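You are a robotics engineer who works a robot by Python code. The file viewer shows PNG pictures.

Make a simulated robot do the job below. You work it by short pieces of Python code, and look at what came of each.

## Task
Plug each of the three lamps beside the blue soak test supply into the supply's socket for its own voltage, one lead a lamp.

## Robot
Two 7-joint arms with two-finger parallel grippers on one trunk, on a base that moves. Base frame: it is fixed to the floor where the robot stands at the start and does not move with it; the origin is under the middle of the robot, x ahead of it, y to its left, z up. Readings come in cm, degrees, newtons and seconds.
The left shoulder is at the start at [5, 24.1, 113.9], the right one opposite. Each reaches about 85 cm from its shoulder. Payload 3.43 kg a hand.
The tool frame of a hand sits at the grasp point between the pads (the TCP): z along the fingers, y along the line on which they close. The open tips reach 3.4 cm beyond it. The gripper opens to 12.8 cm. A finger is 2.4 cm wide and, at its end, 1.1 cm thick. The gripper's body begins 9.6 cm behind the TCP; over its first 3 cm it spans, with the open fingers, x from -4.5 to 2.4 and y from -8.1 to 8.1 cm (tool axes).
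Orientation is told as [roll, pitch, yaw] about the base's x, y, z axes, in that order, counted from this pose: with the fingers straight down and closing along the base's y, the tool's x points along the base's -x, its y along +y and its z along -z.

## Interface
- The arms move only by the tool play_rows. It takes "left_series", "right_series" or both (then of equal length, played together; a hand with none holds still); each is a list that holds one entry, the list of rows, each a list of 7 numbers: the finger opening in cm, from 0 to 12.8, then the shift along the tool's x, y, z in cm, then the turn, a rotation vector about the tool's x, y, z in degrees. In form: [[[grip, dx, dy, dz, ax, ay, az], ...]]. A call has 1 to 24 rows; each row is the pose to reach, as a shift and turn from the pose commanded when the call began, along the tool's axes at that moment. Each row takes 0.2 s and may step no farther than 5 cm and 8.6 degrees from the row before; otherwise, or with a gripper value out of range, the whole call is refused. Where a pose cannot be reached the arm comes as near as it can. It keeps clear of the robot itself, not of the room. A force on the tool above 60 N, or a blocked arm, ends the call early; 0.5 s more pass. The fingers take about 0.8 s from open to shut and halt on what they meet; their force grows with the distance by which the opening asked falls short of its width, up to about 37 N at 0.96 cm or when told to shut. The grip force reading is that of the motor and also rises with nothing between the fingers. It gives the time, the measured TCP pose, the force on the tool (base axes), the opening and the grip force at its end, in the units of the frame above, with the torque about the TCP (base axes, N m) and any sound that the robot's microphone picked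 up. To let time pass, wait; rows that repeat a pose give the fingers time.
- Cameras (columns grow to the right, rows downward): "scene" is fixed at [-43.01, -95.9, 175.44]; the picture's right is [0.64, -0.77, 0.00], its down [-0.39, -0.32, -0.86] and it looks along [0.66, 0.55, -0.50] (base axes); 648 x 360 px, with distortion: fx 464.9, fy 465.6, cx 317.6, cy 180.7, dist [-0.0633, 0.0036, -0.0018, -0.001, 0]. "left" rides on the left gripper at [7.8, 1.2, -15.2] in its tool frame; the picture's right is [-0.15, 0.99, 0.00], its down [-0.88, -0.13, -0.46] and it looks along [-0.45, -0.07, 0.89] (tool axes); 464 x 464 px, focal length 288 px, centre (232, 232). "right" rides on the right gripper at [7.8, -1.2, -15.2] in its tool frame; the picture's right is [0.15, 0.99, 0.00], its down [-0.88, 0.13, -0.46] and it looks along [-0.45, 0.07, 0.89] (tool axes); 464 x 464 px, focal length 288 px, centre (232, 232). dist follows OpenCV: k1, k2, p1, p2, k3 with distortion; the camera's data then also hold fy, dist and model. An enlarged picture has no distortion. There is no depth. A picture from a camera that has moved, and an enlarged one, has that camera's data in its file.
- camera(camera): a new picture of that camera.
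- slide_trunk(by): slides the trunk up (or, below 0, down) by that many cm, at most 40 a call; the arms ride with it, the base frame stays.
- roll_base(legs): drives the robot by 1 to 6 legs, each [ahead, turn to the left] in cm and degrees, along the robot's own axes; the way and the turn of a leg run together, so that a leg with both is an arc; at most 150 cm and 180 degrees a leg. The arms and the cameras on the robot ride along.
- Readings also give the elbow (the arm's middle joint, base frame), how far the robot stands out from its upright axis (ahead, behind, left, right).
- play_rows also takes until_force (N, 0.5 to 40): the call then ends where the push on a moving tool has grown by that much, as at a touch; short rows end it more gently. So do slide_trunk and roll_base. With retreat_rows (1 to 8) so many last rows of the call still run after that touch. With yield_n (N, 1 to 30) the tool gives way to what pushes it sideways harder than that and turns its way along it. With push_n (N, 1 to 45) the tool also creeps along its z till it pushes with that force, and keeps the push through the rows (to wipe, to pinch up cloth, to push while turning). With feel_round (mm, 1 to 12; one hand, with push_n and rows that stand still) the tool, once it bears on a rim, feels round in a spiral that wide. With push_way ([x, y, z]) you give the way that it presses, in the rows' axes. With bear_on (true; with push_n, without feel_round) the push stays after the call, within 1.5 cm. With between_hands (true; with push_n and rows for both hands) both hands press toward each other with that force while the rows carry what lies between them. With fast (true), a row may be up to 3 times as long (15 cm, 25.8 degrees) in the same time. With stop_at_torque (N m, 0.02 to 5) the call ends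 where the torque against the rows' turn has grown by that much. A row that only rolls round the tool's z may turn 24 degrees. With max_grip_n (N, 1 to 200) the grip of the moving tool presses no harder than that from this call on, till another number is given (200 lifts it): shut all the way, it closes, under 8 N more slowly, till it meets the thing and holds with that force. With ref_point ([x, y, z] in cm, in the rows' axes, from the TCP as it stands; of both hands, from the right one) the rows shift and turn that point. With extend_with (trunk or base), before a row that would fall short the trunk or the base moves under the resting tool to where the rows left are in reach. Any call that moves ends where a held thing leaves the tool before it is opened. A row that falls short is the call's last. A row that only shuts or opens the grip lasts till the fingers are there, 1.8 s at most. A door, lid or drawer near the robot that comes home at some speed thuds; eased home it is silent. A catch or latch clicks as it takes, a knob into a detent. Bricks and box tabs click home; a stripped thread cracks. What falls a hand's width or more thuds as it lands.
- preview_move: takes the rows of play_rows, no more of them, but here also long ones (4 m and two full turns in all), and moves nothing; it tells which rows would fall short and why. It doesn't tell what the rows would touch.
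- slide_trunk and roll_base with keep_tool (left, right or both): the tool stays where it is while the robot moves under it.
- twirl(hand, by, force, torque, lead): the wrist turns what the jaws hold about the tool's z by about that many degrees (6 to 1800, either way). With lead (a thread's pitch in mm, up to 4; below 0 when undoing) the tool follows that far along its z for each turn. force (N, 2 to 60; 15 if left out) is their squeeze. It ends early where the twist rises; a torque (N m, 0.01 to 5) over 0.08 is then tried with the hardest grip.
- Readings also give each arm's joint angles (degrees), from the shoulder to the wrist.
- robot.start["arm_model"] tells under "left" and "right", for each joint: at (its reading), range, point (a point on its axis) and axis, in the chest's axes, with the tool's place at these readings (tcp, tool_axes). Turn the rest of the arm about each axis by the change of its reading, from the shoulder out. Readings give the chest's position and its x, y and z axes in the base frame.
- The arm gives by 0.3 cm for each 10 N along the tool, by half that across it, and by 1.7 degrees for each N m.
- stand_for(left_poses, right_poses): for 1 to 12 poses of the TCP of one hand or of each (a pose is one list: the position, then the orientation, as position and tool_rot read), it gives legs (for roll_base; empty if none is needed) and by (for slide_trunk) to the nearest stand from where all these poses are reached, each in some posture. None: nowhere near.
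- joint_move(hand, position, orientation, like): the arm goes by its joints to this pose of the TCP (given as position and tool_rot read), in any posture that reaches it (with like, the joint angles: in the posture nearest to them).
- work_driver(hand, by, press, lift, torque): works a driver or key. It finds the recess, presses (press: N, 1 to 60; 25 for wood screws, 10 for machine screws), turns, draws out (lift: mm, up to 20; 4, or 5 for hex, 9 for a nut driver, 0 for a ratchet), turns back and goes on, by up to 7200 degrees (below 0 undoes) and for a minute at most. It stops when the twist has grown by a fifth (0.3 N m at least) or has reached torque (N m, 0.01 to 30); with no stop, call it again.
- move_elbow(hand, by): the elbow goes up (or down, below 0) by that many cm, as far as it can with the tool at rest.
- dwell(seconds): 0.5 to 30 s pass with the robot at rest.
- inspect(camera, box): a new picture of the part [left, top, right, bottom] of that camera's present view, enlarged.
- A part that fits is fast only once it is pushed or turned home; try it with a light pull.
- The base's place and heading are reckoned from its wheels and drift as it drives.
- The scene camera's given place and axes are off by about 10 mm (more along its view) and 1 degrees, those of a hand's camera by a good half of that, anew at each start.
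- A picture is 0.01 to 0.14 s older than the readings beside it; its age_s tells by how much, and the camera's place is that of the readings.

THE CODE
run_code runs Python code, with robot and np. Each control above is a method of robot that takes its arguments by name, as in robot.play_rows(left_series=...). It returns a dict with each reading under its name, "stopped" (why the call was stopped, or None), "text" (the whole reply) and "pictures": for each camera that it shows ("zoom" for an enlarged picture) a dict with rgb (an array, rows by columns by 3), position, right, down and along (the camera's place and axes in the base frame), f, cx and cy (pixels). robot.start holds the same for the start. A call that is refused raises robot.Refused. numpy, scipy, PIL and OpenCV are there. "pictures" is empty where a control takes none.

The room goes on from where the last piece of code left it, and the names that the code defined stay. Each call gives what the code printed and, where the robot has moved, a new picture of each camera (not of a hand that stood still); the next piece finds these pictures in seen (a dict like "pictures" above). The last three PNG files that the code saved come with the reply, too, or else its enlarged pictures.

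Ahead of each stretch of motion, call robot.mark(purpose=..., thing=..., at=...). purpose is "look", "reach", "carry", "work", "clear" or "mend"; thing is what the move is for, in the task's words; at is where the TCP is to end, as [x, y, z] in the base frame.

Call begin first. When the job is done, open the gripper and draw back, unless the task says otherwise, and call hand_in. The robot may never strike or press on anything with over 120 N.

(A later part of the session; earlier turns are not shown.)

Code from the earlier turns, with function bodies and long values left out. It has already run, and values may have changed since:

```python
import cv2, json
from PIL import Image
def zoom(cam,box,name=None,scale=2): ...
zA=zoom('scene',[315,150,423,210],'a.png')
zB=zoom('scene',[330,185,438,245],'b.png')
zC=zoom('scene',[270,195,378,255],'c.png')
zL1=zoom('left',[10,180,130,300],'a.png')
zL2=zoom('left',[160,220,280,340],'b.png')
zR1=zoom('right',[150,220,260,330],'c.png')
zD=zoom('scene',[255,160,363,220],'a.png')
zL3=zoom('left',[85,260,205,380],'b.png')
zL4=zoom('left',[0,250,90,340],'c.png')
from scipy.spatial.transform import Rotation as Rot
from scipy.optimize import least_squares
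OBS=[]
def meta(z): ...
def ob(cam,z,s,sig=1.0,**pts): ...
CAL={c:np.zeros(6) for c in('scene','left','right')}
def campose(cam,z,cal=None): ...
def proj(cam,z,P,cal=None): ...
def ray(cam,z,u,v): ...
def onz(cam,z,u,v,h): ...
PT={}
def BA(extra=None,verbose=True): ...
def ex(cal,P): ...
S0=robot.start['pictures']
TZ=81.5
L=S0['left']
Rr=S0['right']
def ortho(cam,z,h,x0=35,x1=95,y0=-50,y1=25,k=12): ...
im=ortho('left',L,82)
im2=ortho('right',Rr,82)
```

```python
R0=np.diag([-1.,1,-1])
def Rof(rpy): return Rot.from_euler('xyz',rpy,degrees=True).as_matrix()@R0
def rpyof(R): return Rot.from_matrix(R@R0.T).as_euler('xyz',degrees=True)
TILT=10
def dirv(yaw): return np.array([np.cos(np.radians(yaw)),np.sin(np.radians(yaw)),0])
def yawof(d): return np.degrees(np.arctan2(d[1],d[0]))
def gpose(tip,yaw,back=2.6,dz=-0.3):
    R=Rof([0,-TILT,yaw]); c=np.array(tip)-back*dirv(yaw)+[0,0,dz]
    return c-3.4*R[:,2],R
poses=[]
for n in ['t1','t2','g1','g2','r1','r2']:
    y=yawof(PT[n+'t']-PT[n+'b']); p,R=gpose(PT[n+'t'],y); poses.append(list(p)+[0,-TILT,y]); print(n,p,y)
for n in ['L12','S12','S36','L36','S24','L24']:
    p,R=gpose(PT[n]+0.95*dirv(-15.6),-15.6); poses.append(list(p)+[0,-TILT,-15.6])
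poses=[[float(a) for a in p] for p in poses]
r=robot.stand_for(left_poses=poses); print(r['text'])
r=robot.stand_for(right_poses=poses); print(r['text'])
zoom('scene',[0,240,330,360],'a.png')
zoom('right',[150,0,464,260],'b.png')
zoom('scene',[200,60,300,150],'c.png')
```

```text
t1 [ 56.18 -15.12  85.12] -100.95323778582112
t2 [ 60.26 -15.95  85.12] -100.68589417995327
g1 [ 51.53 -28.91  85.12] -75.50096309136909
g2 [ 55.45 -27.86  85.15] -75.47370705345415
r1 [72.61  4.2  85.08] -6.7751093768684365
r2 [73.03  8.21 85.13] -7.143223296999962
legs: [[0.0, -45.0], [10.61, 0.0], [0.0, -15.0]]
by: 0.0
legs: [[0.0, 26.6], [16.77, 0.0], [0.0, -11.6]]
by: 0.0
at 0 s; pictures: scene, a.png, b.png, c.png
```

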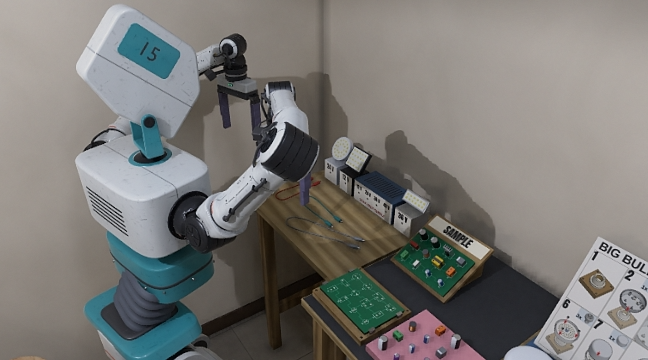

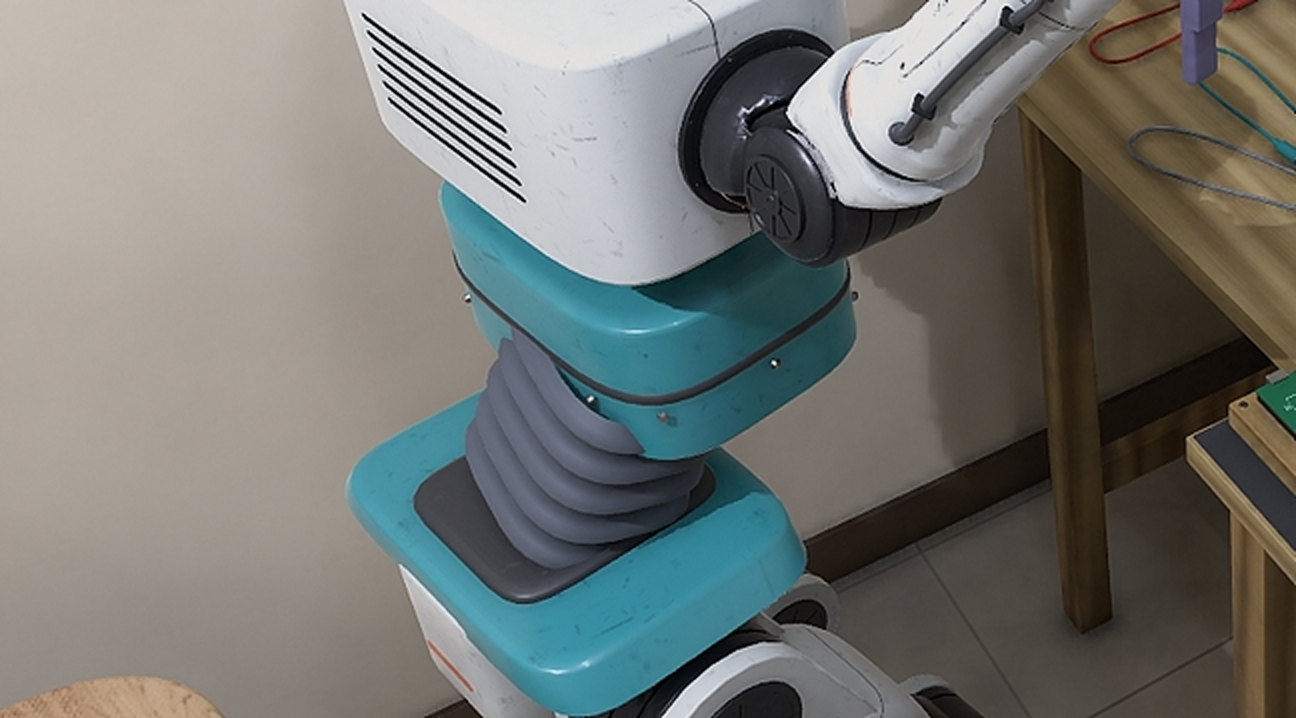

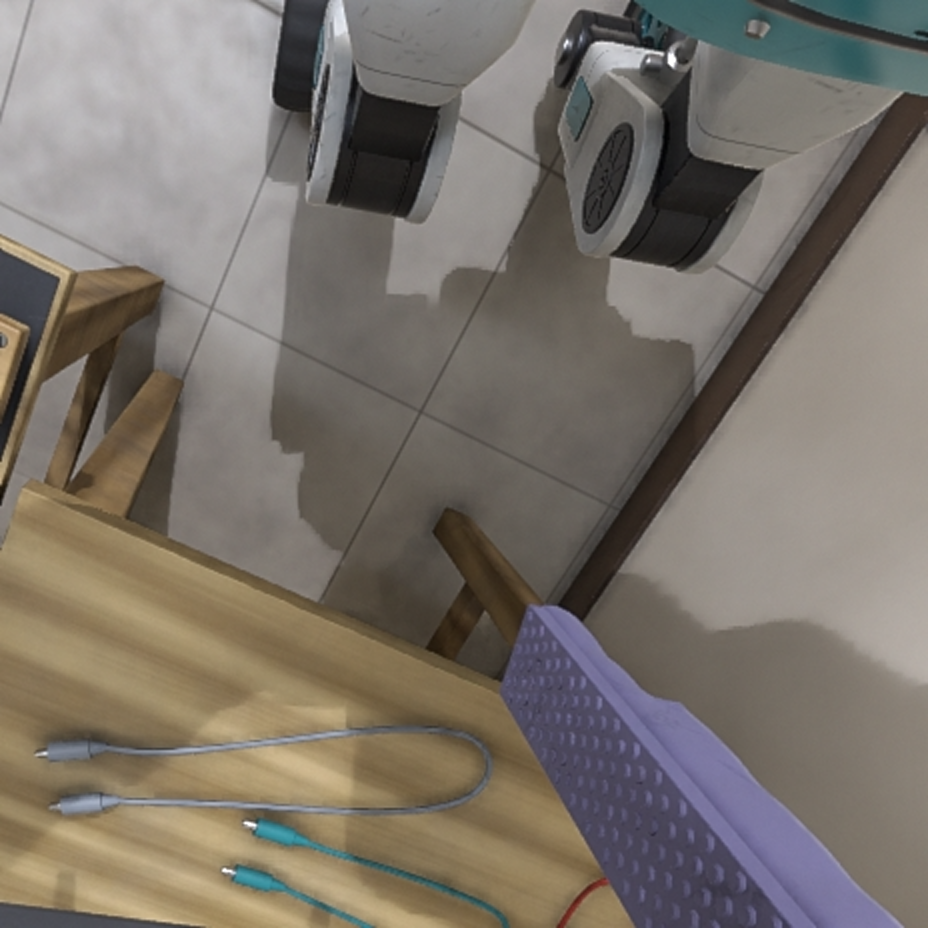

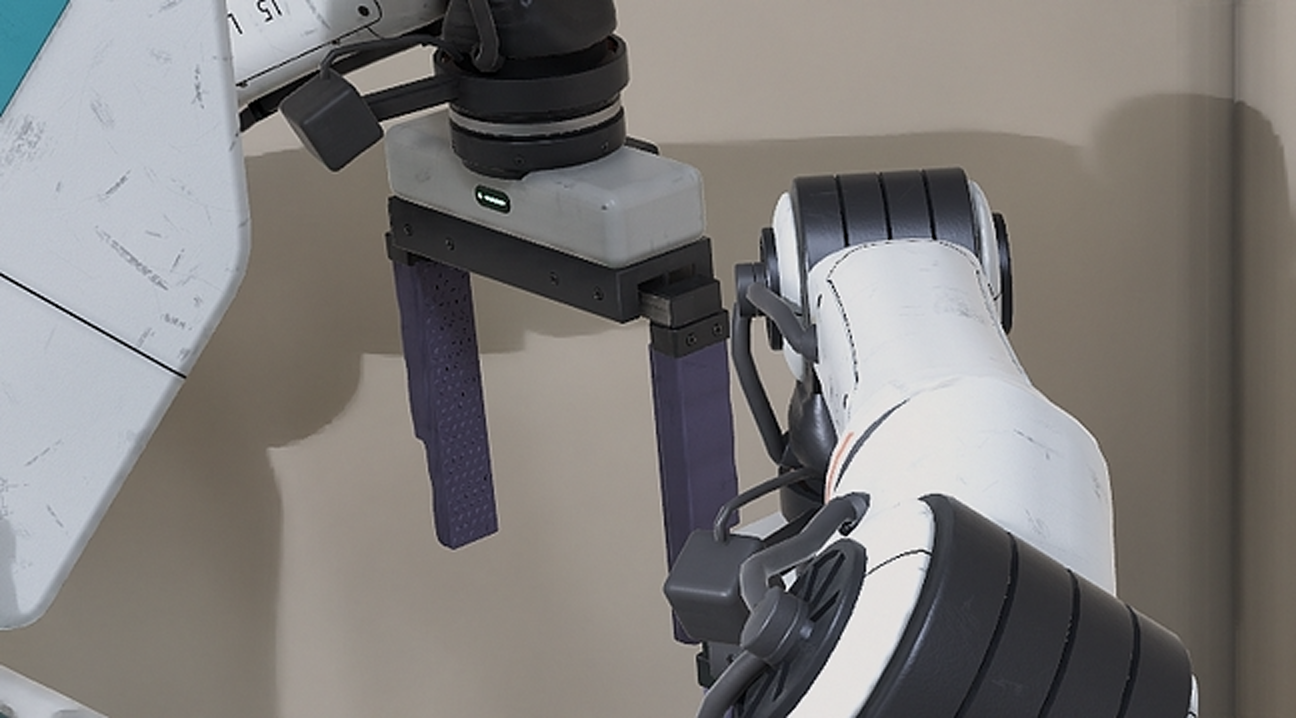

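```python
robot.mark(purpose='reach',thing='teal lead, first plug',at=[60.3,-16.0,85.1])
st=robot.roll_base(legs=[[16,-34]]); print(st['text'])
```

```text
clock: 2.2
left_position: [55.42, -21.18, 116.37]
left_tool_rot: [0.0, 0.0, -33.9]
left_force: [-0.6, 0.2, 0.2]
left_ft_torque: [-0.04, -0.02, -0.02]
left_gripper_width: 12.8
left_finger_force: 0.0
left_joint angles: [114.2, 21.1, -75.0, 82.4, -68.7, 115.2, -110.9]
left_elbow: [59.75, 5.49, 126.57]
right_position: [27.39, -39.46, 112.92]
right_tool_rot: [0.0, 0.0, -33.9]
right_force: [1.0, 0.6, -0.3]
right_ft_torque: [-0.02, -0.01, -0.02]
right_gripper_width: 12.8
right_finger_force: 0.0
right_joint angles: [-8.2, 137.2, 41.7, 120.3, -36.8, 85.8, -130.0]
right_elbow: [-1.95, -46.52, 137.13]
trunk travel left (down, up): [-31.0, 9.1]
robot x, y, heading: [14.96, -4.85, -34.0]
stands out: [47.6, 28.0, 40.3, 51.3]
chest position: [14.59, -4.57, 113.84]
chest axes: [[0.8299, -0.5579, 0.0001], [0.5579, 0.8299, -0.0003], [0.0, 0.0003, 1.0]]
at 2 s; pictures: scene, right, left
```

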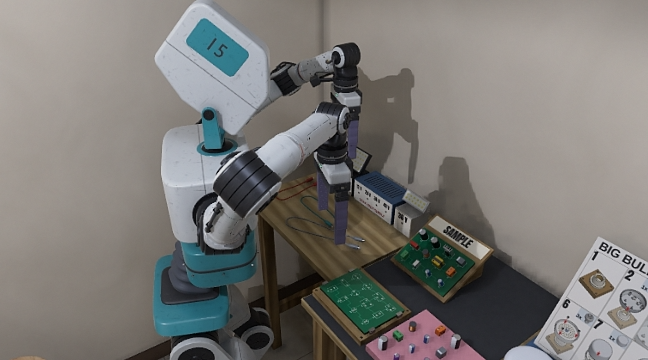

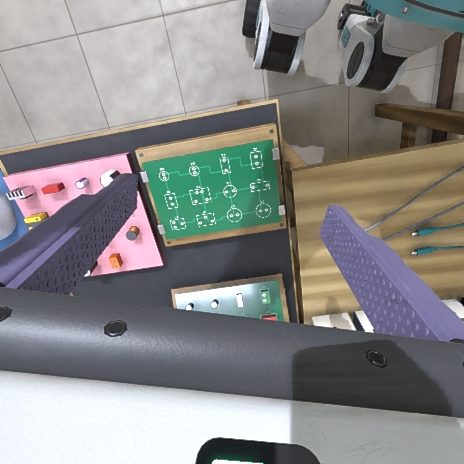

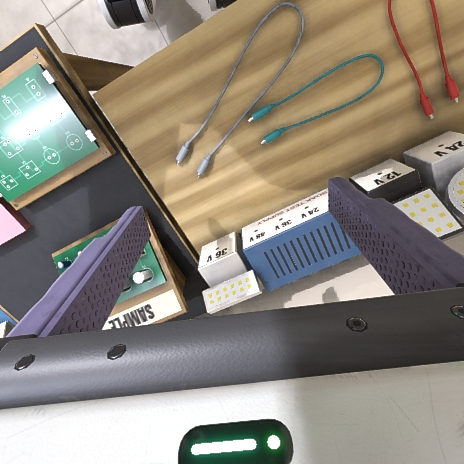

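```python
z1=zoom('left',[170,80,290,200],'a.png')
z2=zoom('left',[200,160,330,290],'b.png')
z3=zoom('left',[344,75,464,195],'c.png')
for z,ns in ((z1,['g1t','g2t','t1t','t2t']),(z2,['L36','S48','S36','S24']),(z3,['L12','L24','r1t','r2t'])):
    for n in ns: print(n,2*proj('left',z,PT[n]))
zR2=zoom('right',[364,190,464,290])
```

```text
g1t [ 21.36 687.93]
g2t [179.46 781.14]
t1t [572.12 362.93]
t2t [667.76 535.06]
L36 [ 91.04 658.98]
S48 [367.93 536.85]
S36 [543.31 458.17]
S24 [725.62 376.32]
L12 [234.16 812.09]
L24 [708.08 604.38]
r1t [635.12 394.75]
r2t [826.62 272.83]
at 2 s; pictures: a.png, b.png, c.png
```

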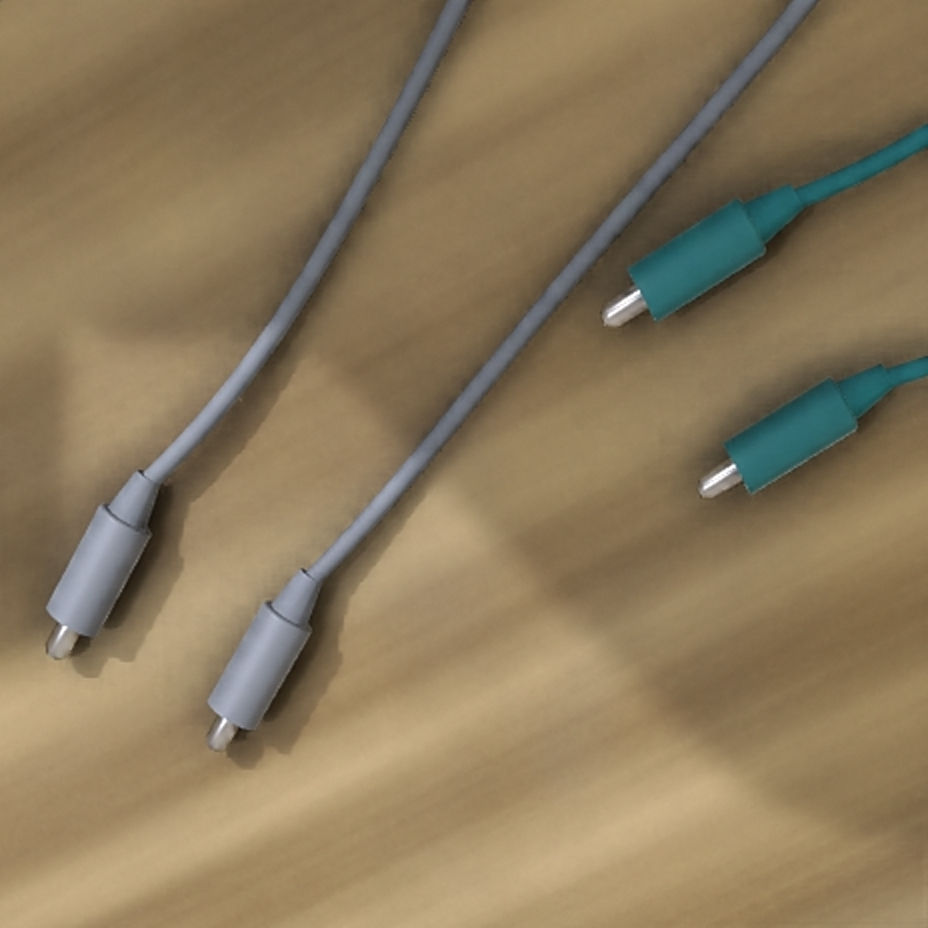

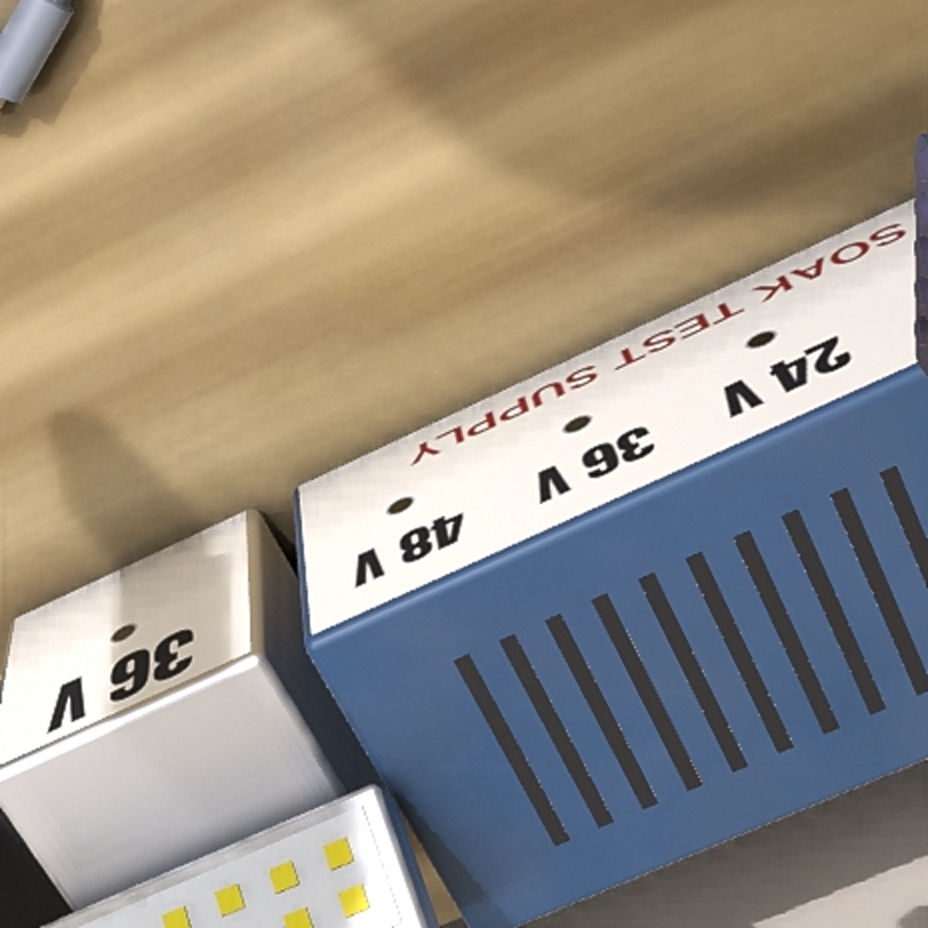

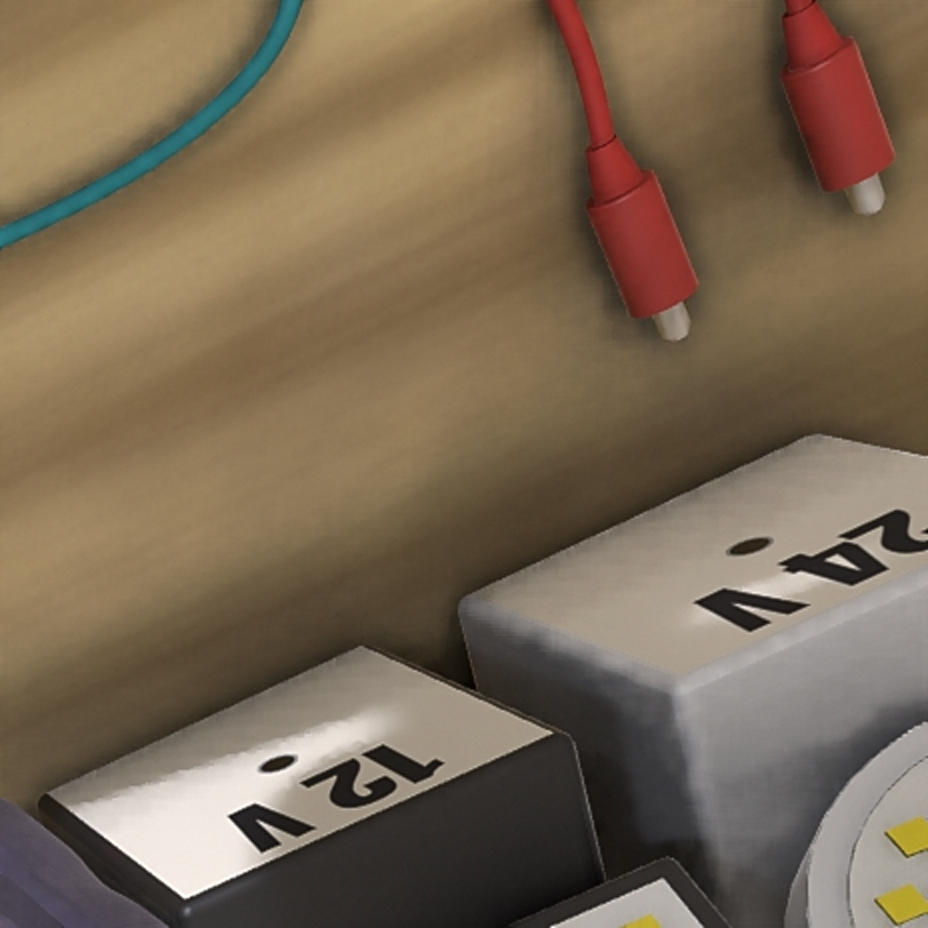

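```python
print(meta(seen['scene']))
for o in OBS: o[1]['old']=True
ob('left',z1,2,g1t=(54,654),g2t=(215,746),t1t=(605,321),t2t=(702,492),g1b=(150,479),g2b=(312,578),t1b=(799,198),t2b=(888,377))
ob('left',z2,2,L36=(124,632),S48=(400,505),S36=(577,424),S24=(761,340),Sbr=(298,488),L36bl=(247,511),L36br=(16,616))
ob('left',z3,2,L12=(277,764),L24=(749,546),r1t=(677,335),r2t=(871,209),r1b=(604,149),r2b=(801,13),L12bl=(361,646),L12br=(47,794),L24br=(468,596),L24bl=(808,437))
CAL['drift']=np.zeros(3)
def campose(cam,z,cal=None):
    cal=cal or CAL; c=cal[cam]
    if '_R' not in z:
        R=np.stack([z['right'],z['down'],z['along']],1); U,_,Vt=np.linalg.svd(R); z['_R']=U@Vt
    R=z['_R']
    p,R=z['position']+R@c[:3], R@cv2.Rodrigues(np.radians(c[3:]))[0]
    if z.get('old') or cam=='scene':
        d=cal['drift']; D=cv2.Rodrigues(np.radians([0,0,d[2]]))[0]; p=D@p+[d[0],d[1],0]; R=D@R
    return p,R
def BA(extra=None,verbose=True,show=None):
    names=sorted({o[2] for o in OBS})
    x0=[CAL[c] for c in('scene','left','right','drift')]
    for n in names:
        if n not in PT:
            o=[o for o in OBS if o[2]==n][0]; PT[n]=onz(o[0],o[1],o[3],o[4],82)
        x0.append(PT[n])
    x0=np.concatenate(x0)
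    def un(x): return {'scene':x[:6],'left':x[6:12],'right':x[12:18],'drift':x[18:21]},{n:x[21+3*i:24+3*i] for i,n in enumerate(names)}
    def f(x):
        cal,P=un(x); r=[]
        for cam,z,n,u,v,s in OBS: r+=list((proj(cam,z,P[n],cal)-[u,v])/s)
        r+=list(cal['scene']/[1,1,1.5,.8,.8,.8])+list(cal['drift']/[1,1,1])
        for c in('left','right'): r+=list(cal[c]/[.4,.4,.6,.45,.45,.45])
        if extra: r+=list(extra(cal,P))
        return np.array(r)
    s=least_squares(f,x0,loss='soft_l1',f_scale=2)
    cal,P=un(s.x); CAL.update(cal); PT.update(P)
    cov=np.linalg.pinv(s.jac.T@s.jac); sd=np.sqrt(np.diag(cov))
    if verbose:
        for i,c in enumerate(cal): print(c,cal[c],sd[6*i:6*i+len(cal[c])])
        for i,n in enumerate(names):
            if (show is None and len(n)==3) or (show and n in show): print(n,P[n],sd[21+3*i:24+3*i])
        res=s.fun[:2*len(OBS)].reshape(-1,2); print('rms',np.sqrt((res**2).mean()))
        for o,r_ in zip(OBS,res):
            if np.abs(r_).max()>2: print('big',o[0],o[2],r_)
BA(ex)
def cur(): return np.array(st['left_position'],float),Rof(st['left_tool_rot'])
def rows_from(poses,grips,base=None):
    p0,Rb=base or cur(); out=[]
    for (p,R),g in zip(poses,grips):
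        out.append([float(g)]+[float(a) for a in Rb.T@(p-p0)]+[float(a) for a in np.degrees(Rot.from_matrix(Rb.T@R).as_rotvec())])
    return out
def ease(n,a=.25):
    t=(np.arange(n)+.5)/n; v=np.minimum(1,np.minimum(t,1-t)/a); s=np.cumsum(v); return s/s[-1]
def bez(ctrl,s):
    c=[np.array(x,float) for x in ctrl]
    while len(c)>1: c=[(1-s)*a+s*b for a,b in zip(c[:-1],c[1:])]
    return c[0]
def path(ctrl,R1,n,g0,g1,rs=(0,1),gs=(0,1)):
    p0,Ra=cur(); rv=Rot.from_matrix(R1@Ra.T).as_rotvec(); P=[];G=[]
    for s in ease(n):
        k=np.clip((s-rs[0])/(rs[1]-rs[0]),0,1)
        P.append((bez([p0]+list(ctrl),s),Rot.from_rotvec(rv*k).as_matrix()@Ra)); G.append(g0+(g1-g0)*np.clip((s-gs[0])/(gs[1]-gs[0]),0,1))
    return rows_from(P,G)
y=yawof(PT['t2t']-PT['t2b']); p,R=gpose(PT['t2t'],y); print(p,y)
rows=path([p+[0,0,15],p+[0,0,5]],R,14,12.8,3.6)
print(robot.preview_move(left_series=[rows])['text'])
```

```text
{'position': array([-43.01, -95.9 , 175.44]), 'right': array([ 0.64, -0.77,  0.  ]), 'down': array([-0.39, -0.32, -0.86]), 'along': array([ 0.66,  0.55, -0.5 ]), 'f': 464.9, 'cx': 317.6, 'cy': 180.7, 'fy': 465.6, 'dist': array([-0.06,  0.  , -0.  , -0.  ,  0.  ]), 'model': 'radial', 'age_s': 0.033}
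scene [ 0.01  0.59  0.62 -0.52 -0.63  0.27] [0.7  0.6  1.26 0.16 0.27 0.25]
left [ 0.03  0.21 -0.5   0.36  0.18  0.51] [0.36 0.34 0.45 0.21 0.18 0.25]
right [ 0.02 -0.11  0.33  0.21  0.23 -0.16] [0.34 0.34 0.45 0.35 0.35 0.28]
drift [-0.12  0.59  0.52] [0.25 0.32 0.12]
L12 [75.75 -6.3  85.55] [0.59 0.43 0.66]
L24 [78.32  3.09 85.56] [0.63 0.49 0.67]
L36 [ 67.74 -35.76  85.55] [0.53 0.39 0.65]
S12 [ 73.67 -14.    85.56] [0.57 0.4  0.65]
S24 [ 72.39 -18.7   85.56] [0.56 0.39 0.65]
S36 [ 71.11 -23.39  85.57] [0.55 0.38 0.65]
S48 [ 69.83 -28.08  85.57] [0.54 0.38 0.65]
Sbl [ 74.45 -11.37  81.75] [0.59 0.41 0.68]
Sbr [ 69.15 -30.75  81.82] [0.54 0.38 0.68]
g1b [ 51.05 -26.31  82.14] [0.41 0.34 0.68]
g1t [ 52.22 -30.71  82.18] [0.42 0.35 0.68]
g2b [ 54.94 -25.21  82.14] [0.43 0.35 0.68]
g2t [ 56.13 -29.61  82.19] [0.44 0.36 0.68]
r1b [70.84  5.71 82.19] [0.57 0.49 0.68]
r1t [75.26  5.21 82.17] [0.61 0.5  0.68]
r2b [71.24  9.71 82.18] [0.58 0.52 0.68]
r2t [75.64  9.2  82.24] [0.62 0.52 0.68]
t1b [ 56.23 -12.45  82.26] [0.45 0.37 0.68]
t1t [ 55.35 -16.99  82.19] [0.44 0.35 0.68]
t2b [ 60.26 -13.28  82.18] [0.47 0.37 0.68]
t2t [ 59.41 -17.77  82.19] [0.47 0.36 0.68]
rms 0.5114502637482399
[ 60.   -14.63  85.24] -100.6205836022601
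left hand would fall short: row 12, 13, 14 (row 12: joint 7 at its end (1 is at the shoulder); short by 1.5 cm and 6.0 degrees; another posture of the arm reaches the last pose; with extend_with the robot looks for a place from which the rows are in reach)
at 2 s; pictures: scene
```

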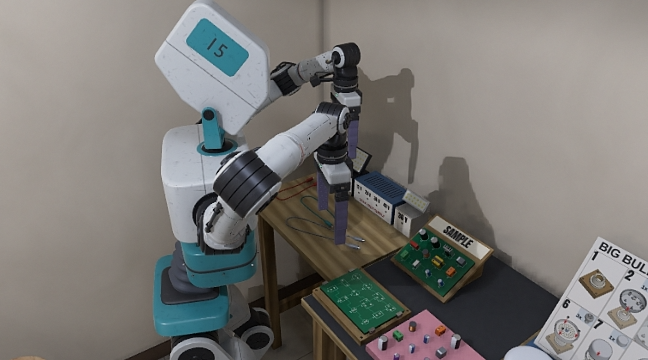

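```python
AM=robot.start['arm_model']['left']
def fk(q):
    T=np.eye(3); t=np.zeros(3); pts=[]
    for i in range(7):
        a=np.array(AM['axis'][i]); a=a/np.linalg.norm(a); p=np.array(AM['point'][i]); pts.append(T@p+t)
        Ri=cv2.Rodrigues(a*np.radians(q[i]-AM['at'][i]))[0]
        t=T@(p-Ri@p)+t; T=T@Ri
    C=np.array(st['chest axes']).T; c=np.array(st['chest position'])
    return C@(T@AM['tcp']+t)+c, C@T@np.array(AM['tool_axes']).T, [C@p+c for p in pts]
q0=np.array(st['left_joint angles']); a,b,c=fk(q0); print(a,rpyof(b),c[3],c[1])
lo,hi=np.array(AM['range']).T
def ik(p,R,qi,ez=None):
    def f(q):
        a,b,c=fk(q); r=list(a-p)+list(np.degrees(Rot.from_matrix(b@R.T).as_rotvec())*.5)+list((q-qi)*.001)
        if ez is not None: r.append((c[3][2]-ez)*.03)
        return r
    s=least_squares(f,np.clip(qi,lo+.1,hi-.1),bounds=(lo,hi)); return s.x,np.abs(s.fun[:6]).max(),fk(s.x)[2][3]
qf=np.array([100,40,-60,100,120,-80,10.])
for n,P in zip(['t1','t2','g1','g2','r1','r2','L12','S12','S36','L36','S24','L24'],poses):
    q,e,el=ik(np.array(P[:3])+[-.2,1.3,0],Rof(P[3:]),qf,122); print(n,q.round(0),round(e,2),el,'v',round(el[0]*.269+el[1]*.963,1))
for h in (20,15,10):
    q,e,el=ik(p+[0,0,h],R,qf,126); print(h,q.round(0),e,el)
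    for s in np.linspace(0,1,7):
        a,b,c=fk(q0+(q-q0)*s); print('   ',a,b[:,2],c[3])
```

```text
[ 55.41 -21.09 116.29] [ -0.01  -0.03 -33.96] [ 59.66   5.47 126.44] [ 32.2   12.66 113.83]
t1 [ 112.   43. -127.  121.   93.  -53.    5.] 0.0 [ 61.97  16.62 121.73] v 32.7
t2 [ 112.   42. -128.  112.   98.  -53.   -4.] 0.0 [ 62.02  16.29 121.71] v 32.4
g1 [ 107.   15. -119.  103.   94.  -55.   44.] 0.0 [ 60.04   1.42 121.8 ] v 17.5
g2 [ 107.   19. -121.  101.   96.  -54.   36.] 0.0 [ 60.8    3.51 121.78] v 19.7
r1 [ 129.   71. -147.  113.   84.  -63.   66.] 0.0 [ 56.46  31.16 119.65] v 45.2
r2 [ 132.   81. -147.  113.   81.  -68.   59.] 0.0 [ 53.86  34.73 116.73] v 47.9
L12 [ 117.   53. -130.  102.   93.  -65.   63.] 0.0 [ 60.7   22.17 121.69] v 37.7
S12 [ 111.   41. -124.   97.   95.  -66.   71.] 0.0 [ 62.1   15.39 121.76] v 31.5
S36 [ 108.   24. -121.   85.   99.  -66.   75.] 0.0 [ 61.55   6.34 121.79] v 22.7
L36 [ 107.   -2. -129.   58.  118.  -65.   69.] 0.0 [ 55.46  -6.41 121.57] v 8.8
S24 [ 109.   33. -122.   92.   96.  -66.   74.] 0.0 [ 62.17  10.93 121.78] v 27.3
L24 [ 129.   65. -144.  103.   94.  -63.   50.] 0.0 [ 57.55  28.85 121.56] v 43.3
20 [ 123.   46. -104.  107.  116.  -84.   -8.] 9.502756742563179e-05 [ 60.1   19.32 125.74]
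    [ 55.41 -21.09 116.29] [ 0. -0. -1.] [ 59.66   5.47 126.44]
    [ 43.19 -27.75 120.44] [-0.56 -0.34 -0.76] [ 60.07   7.75 126.63]
    [ 39.38 -32.96 132.36] [-0.76 -0.63 -0.18] [ 60.34  10.06 126.7 ]
    [ 48.86 -37.49 140.02] [-0.4  -0.89  0.22] [ 60.48  12.38 126.66]
    [ 63.01 -37.95 133.48] [ 0.16 -0.99  0.03] [ 60.49  14.71 126.48]
    [ 68.04 -30.08 116.83] [ 0.34 -0.74 -0.59] [ 60.36  17.03 126.18]
    [ 60.   -14.63 105.24] [-0.03 -0.17 -0.98] [ 60.1   19.32 125.74]
15 [ 123.   46. -113.  110.  113.  -74.   -9.] 0.00012074427717872522 [ 60.1   19.37 125.71]
    [ 55.41 -21.09 116.29] [ 0. -0. -1.] [ 59.66   5.47 126.44]
    [ 43.49 -27.08 118.97] [-0.54 -0.3  -0.79] [ 60.06   7.73 126.64]
    [ 38.99 -32.38 128.82] [-0.77 -0.58 -0.26] [ 60.34  10.04 126.72]
    [ 47.16 -37.69 135.32] [-0.47 -0.87  0.13] [ 60.48  12.37 126.67]
    [ 61.   -38.72 128.85] [ 0.07 -1.   -0.02] [ 60.49  14.71 126.49]
    [ 67.19 -30.6  112.37] [ 0.3  -0.74 -0.6 ] [ 60.36  17.05 126.17]
    [ 60.   -14.63 100.24] [-0.03 -0.17 -0.98] [ 60.1   19.37 125.71]
10 [ 123.   45. -122.  113.  110.  -65.   -8.] 0.0001501245586925871 [ 60.29  18.58 125.68]
    [ 55.41 -21.09 116.29] [ 0. -0. -1.] [ 59.66   5.47 126.44]
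    [ 43.79 -26.49 117.53] [-0.52 -0.25 -0.81] [ 60.05   7.57 126.6 ]
    [ 38.7  -31.8  125.33] [-0.78 -0.52 -0.34] [ 60.33   9.72 126.66]
    [ 45.57 -37.77 130.51] [-0.54 -0.84  0.04] [ 60.5   11.91 126.6 ]
    [ 58.89 -39.43 123.93] [-0.02 -1.   -0.08] [ 60.55  14.12 126.42]
    [ 66.09 -31.19 107.71] [ 0.25 -0.75 -0.61] [ 60.48  16.35 126.11]
    [ 60.   -14.63  95.24] [-0.03 -0.17 -0.98] [ 60.29  18.58 125.68]
at 2 s; pictures: none, as the robot has not moved
```

```python
def ik2(p,R,qi,j,val):
    def f(q):
        a,b,c=fk(q); return list(a-p)+list(np.degrees(Rot.from_matrix(b@R.T).as_rotvec())*.5)+[(q[j]-val)*.1]
    s=least_squares(f,qi); return s.x,np.abs(s.fun[:6]).max(),fk(s.x)[2][3]
for n,P in zip(['r1','r2','L24'],[poses[4],poses[5],poses[11]]):
  for tz in (0,10):
    q=np.array([129,71,-140,113,84,-63,66.])
    for j5 in (50,70,90,110,130,150):
        q,e,el=ik2(np.array(P[:3])+[-.4,1.3,tz],Rof(P[3:]),q,4,j5); print(n,tz,q.round(0),round(e,2),el,'v',round(el[0]*.269+el[1]*.963,1))
```

```text
r1 0 [  18.   50.   -5.  113.   50. -111.   47.] 0.0 [52.05 27.83 95.39] v 40.8
r1 0 [ 43.  75. -47. 113.  70. -87.  61.] 0.0 [ 54.91  32.96 107.79] v 46.5
r1 0 [ 140.   62. -163.  113.   90.  -53.   67.] 0.0 [ 56.64  28.88 124.04] v 43.0
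r1 0 [ 144.   39. -183.  113.  110.  -30.   61.] 0.0 [ 56.23  20.11 132.04] v 34.5
r1 0 [ 142.   28. -190.  113.  130.  -20.   47.] 0.0 [ 55.56  14.75 134.19] v 29.2
r1 0 [ 141.   22. -194.  113.  150.  -15.   30.] 0.0 [ 55.07  11.57 134.82] v 26.0
r1 10 [  34.   44.   -0.  113.   50. -132.   44.] 0.0 [55.94 22.62 96.47] v 36.8
r1 10 [  40.   64.  -19.  113.   70. -114.   57.] 0.0 [ 56.3   29.67 104.11] v 43.7
r1 10 [ 129.   76. -125.  113.   90.  -84.   62.] 0.0 [ 55.14  33.08 118.46] v 46.7
r1 10 [ 161.   52. -174.  113.  110.  -56.   57.] 0.0 [ 52.59  28.12 131.43] v 41.2
r1 10 [ 160.   34. -187.  113.  130.  -40.   44.] 0.0 [ 50.58  21.28 137.33] v 34.1
r1 10 [ 158.   22. -194.  113.  150.  -33.   29.] 0.0 [ 49.3   15.88 139.56] v 28.5
r2 0 [  10.   51.    6.  113.   50. -111.   40.] 0.0 [50.13 29.6  94.96] v 42.0
r2 0 [ 18.  77. -21. 113.  70. -87.  54.] 0.0 [ 52.39  35.32 107.27] v 48.1
r2 0 [ 150.   67. -175.  113.   90.  -53.   60.] 0.0 [ 54.59  31.79 123.67] v 45.3
r2 0 [ 149.   43. -190.  113.  110.  -30.   54.] 0.0 [ 55.19  23.17 131.87] v 37.2
r2 0 [ 146.   32. -195.  113.  130.  -20.   40.] 0.0 [ 55.14  17.81 134.12] v 32.0
r2 0 [ 144.   26. -199.  113.  150.  -15.   23.] 0.0 [ 55.01  14.63 134.81] v 28.9
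r2 10 [  29.   46.    8.  114.   50. -132.   38.] 0.0 [54.69 24.76 96.15] v 38.6
r2 10 [  27.   66.   -5.  114.   70. -114.   50.] 0.0 [ 54.28  31.97 103.63] v 45.4
r2 10 [ 150.   81. -146.  114.   90.  -85.   55.] 0.0 [ 52.75  35.57 117.95] v 48.4
r2 10 [ 169.   54. -184.  114.  110.  -56.   50.] 0.0 [ 50.75  30.62 131.08] v 43.1
r2 10 [ 165.   37. -194.  114.  130.  -40.   38.] 0.0 [ 49.49  23.72 137.14] v 36.2
r2 10 [ 161.   25. -200.  114.  150.  -33.   22.] 0.0 [ 48.8   18.24 139.48] v 30.7
L24 0 [  31.   48.   -9.  103.   50. -114.   34.] 0.0 [55.3  24.5  96.78] v 38.5
L24 0 [ 48.  67. -42. 103.  70. -94.  46.] 0.0 [ 56.86  29.91 106.19] v 44.1
L24 0 [ 121.   69. -133.  103.   90.  -68.   50.] 0.0 [ 57.53  29.78 119.26] v 44.2
L24 0 [ 142.   49. -169.  103.  110.  -46.   46.] 0.0 [ 56.92  24.06 128.78] v 38.5
L24 0 [ 144.   35. -182.  103.  130.  -33.   34.] 0.0 [ 56.    18.26 132.98] v 32.6
L24 0 [ 143.   26. -189.  103.  150.  -27.   20.] 0.0 [ 55.22  13.85 134.64] v 28.2
L24 10 [  47.   44.   -7.  101.   50. -130.   33.] 0.0 [58.85 20.46 99.91] v 35.5
L24 10 [  56.   61.  -29.  101.   70. -115.   43.] 0.0 [ 58.84  26.68 106.19] v 41.5
L24 10 [108.  72. -98. 101.  90. -91.  47.] 0.0 [ 57.44  30.45 117.17] v 44.8
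L24 10 [ 151.   57. -157.  101.  110.  -68.   43.] 0.0 [ 54.78  28.18 128.44] v 41.9
L24 10 [ 157.   39. -177.  101.  130.  -52.   33.] 0.0 [ 52.37  22.66 135.23] v 35.9
L24 10 [ 157.   26. -188.  101.  150.  -43.   19.] 0.0 [ 50.66  17.11 138.41] v 30.1
at 2 s; pictures: none, as the robot has not moved
```

```python
q,e,el=ik(p+[0,0,18],R,qf,126); print(q,el)
robot.mark(purpose='reach',thing='teal lead, first plug',at=[float(a) for a in p])
try:
    st=robot.joint_move(hand='left',position=[float(a) for a in p+[0,0,18]],orientation=[0,-TILT,float(y)],like=[float(a) for a in q]); print(st['text'])
except robot.Refused as ex_: print('refused',ex_)
```

```text
[ 123.1    46.52 -107.65  108.38  114.77  -80.06   -8.52] [ 60.08  19.44 125.72]
clock: 7.4
left_position: [59.88, -14.52, 103.25]
left_tool_rot: [-0.2, -9.9, -100.5]
left_force: [0.1, 0.7, 1.1]
left_ft_torque: [0.0, -0.02, 0.02]
left_gripper_width: 12.8
left_finger_force: 0.0
left_joint angles: [122.1, 46.7, -106.5, 108.5, 114.2, -80.7, -7.8]
left_elbow: [60.18, 19.43, 125.31]
right_position: [27.39, -39.73, 112.84]
right_tool_rot: [0.0, 0.0, -33.9]
right_force: [-0.2, 0.0, 0.5]
right_ft_torque: [-0.03, 0.0, -0.05]
right_gripper_width: 12.8
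right_finger_force: 0.1
right_joint angles: [-8.2, 137.3, 41.7, 120.3, -36.8, 85.8, -130.0]
right_elbow: [-1.95, -46.52, 137.13]
trunk travel left (down, up): [-31.0, 9.1]
robot x, y, heading: [15.0, -4.87, -34.0]
stands out: [51.1, 28.0, 52.1, 51.3]
chest position: [14.48, -4.65, 113.87]
chest axes: [[0.8296, -0.5583, 0.0], [0.5583, 0.8296, 0.0002], [0.0, -0.0002, 1.0]]
at 7 s; pictures: scene, left
```

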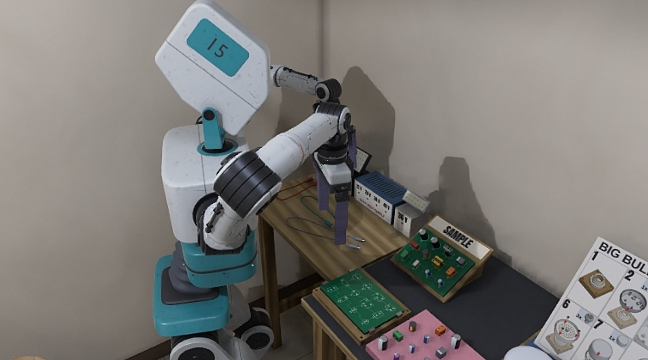

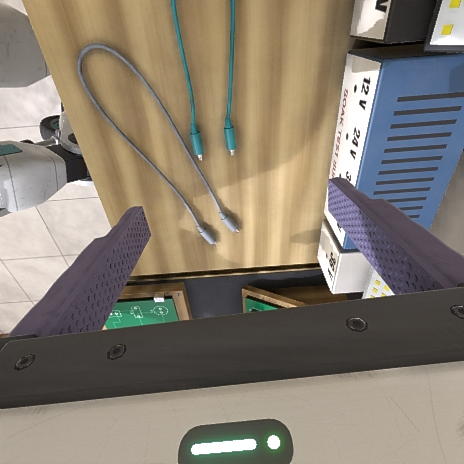

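```python
z1=zoom('left',[175,100,255,180],'a.png')
z2=zoom('left',[180,185,260,265],'b.png')
z3=zoom('left',[310,75,390,155],'c.png')
for z,ns in ((z1,['t1t','t2t','t1b','t2b']),(z2,['g1t','g2t','g1b','g2b']),(z3,['S12','S24'])):
    for n in ns: print(n,2*proj('left',z,PT[n]))
```

```text
t1t [263.94 658.8 ]
t2t [638.39 602.81]
t1b [167.92 227.46]
t2b [570.73 167.45]
g1t [391.09 668.9 ]
g2t [640.6  526.25]
g1b [181.15 439.13]
g2b [436.65 281.58]
S12 [489.14 108.12]
S24 [395.69 671.04]
at 7 s; pictures: a.png, b.png, c.png
```

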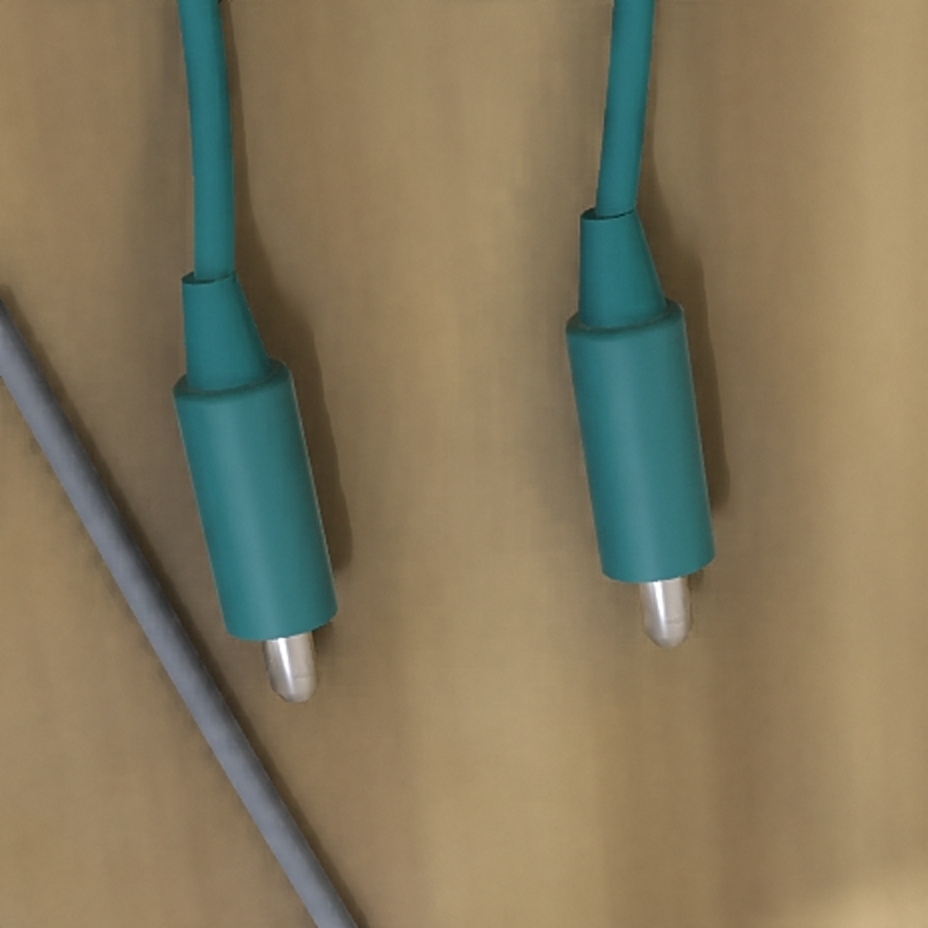

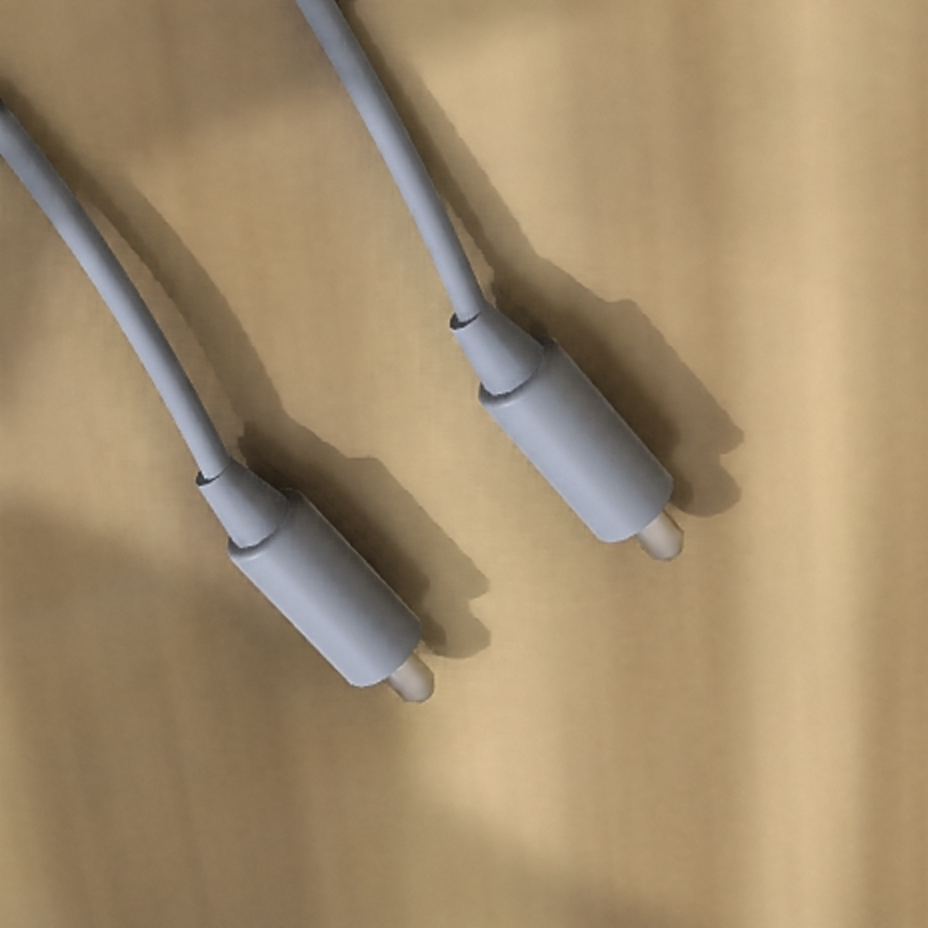

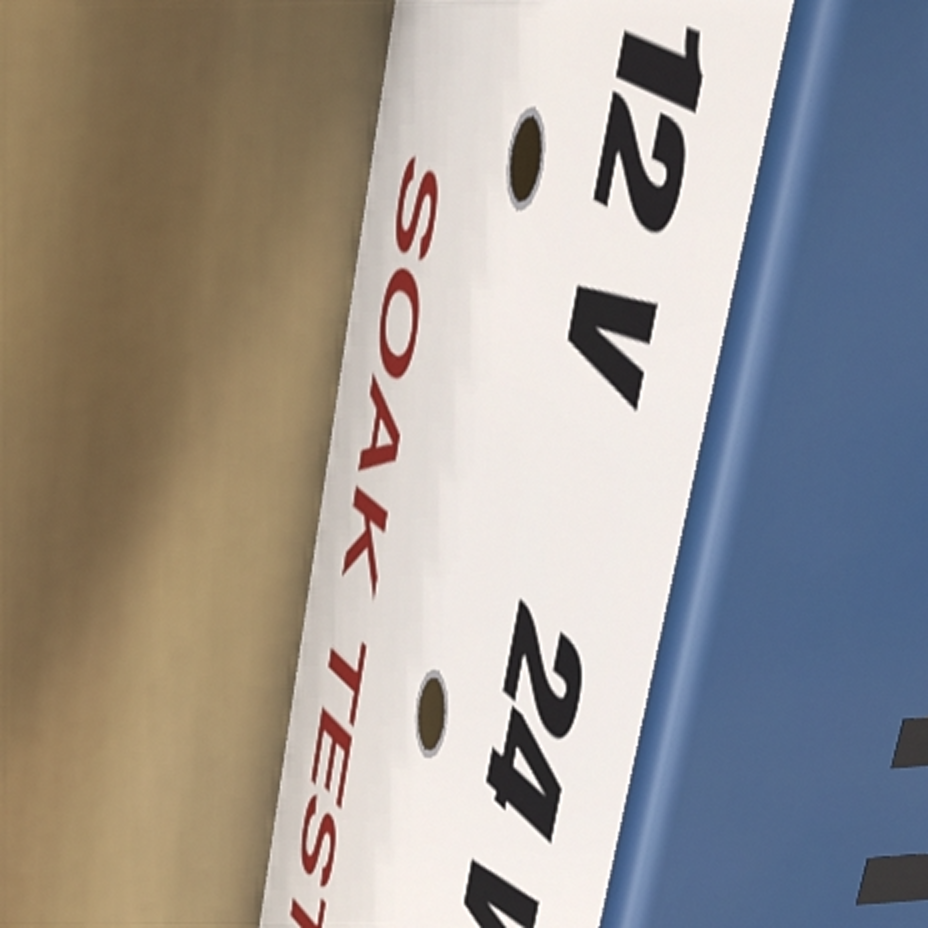

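```python
zf1=zoom('left',[95,185,175,265],'a.png')
zf2=zoom('left',[305,160,385,240],'b.png')
z4=zoom('left',[295,215,375,295],'c.png')
pc,Rc=cur()
for z,sy in ((zf1,-1),(zf2,1)):
    for sx in (1,-1): print(sx,sy,2*proj('left',z,pc+Rc@[1.2*sx,6.4*sy,3.4]),2*proj('left',z,pc+Rc@[1.2*sx,7.5*sy,3.4]))
print(2*proj('left',zf2,PT['S36']),2*proj('left',z4,PT['L36']))
```

```text
1 -1 [482.03 243.61] [307.75 269.35]
-1 -1 [593.31 588.78] [427.35 612.19]
1 1 [159.89 221.3 ] [349.27 193.32]
-1 1 [166.02 595.38] [345.59 570.04]
[375.63 154.28] [336.12 445.63]
at 7 s; pictures: a.png, b.png, c.png
```

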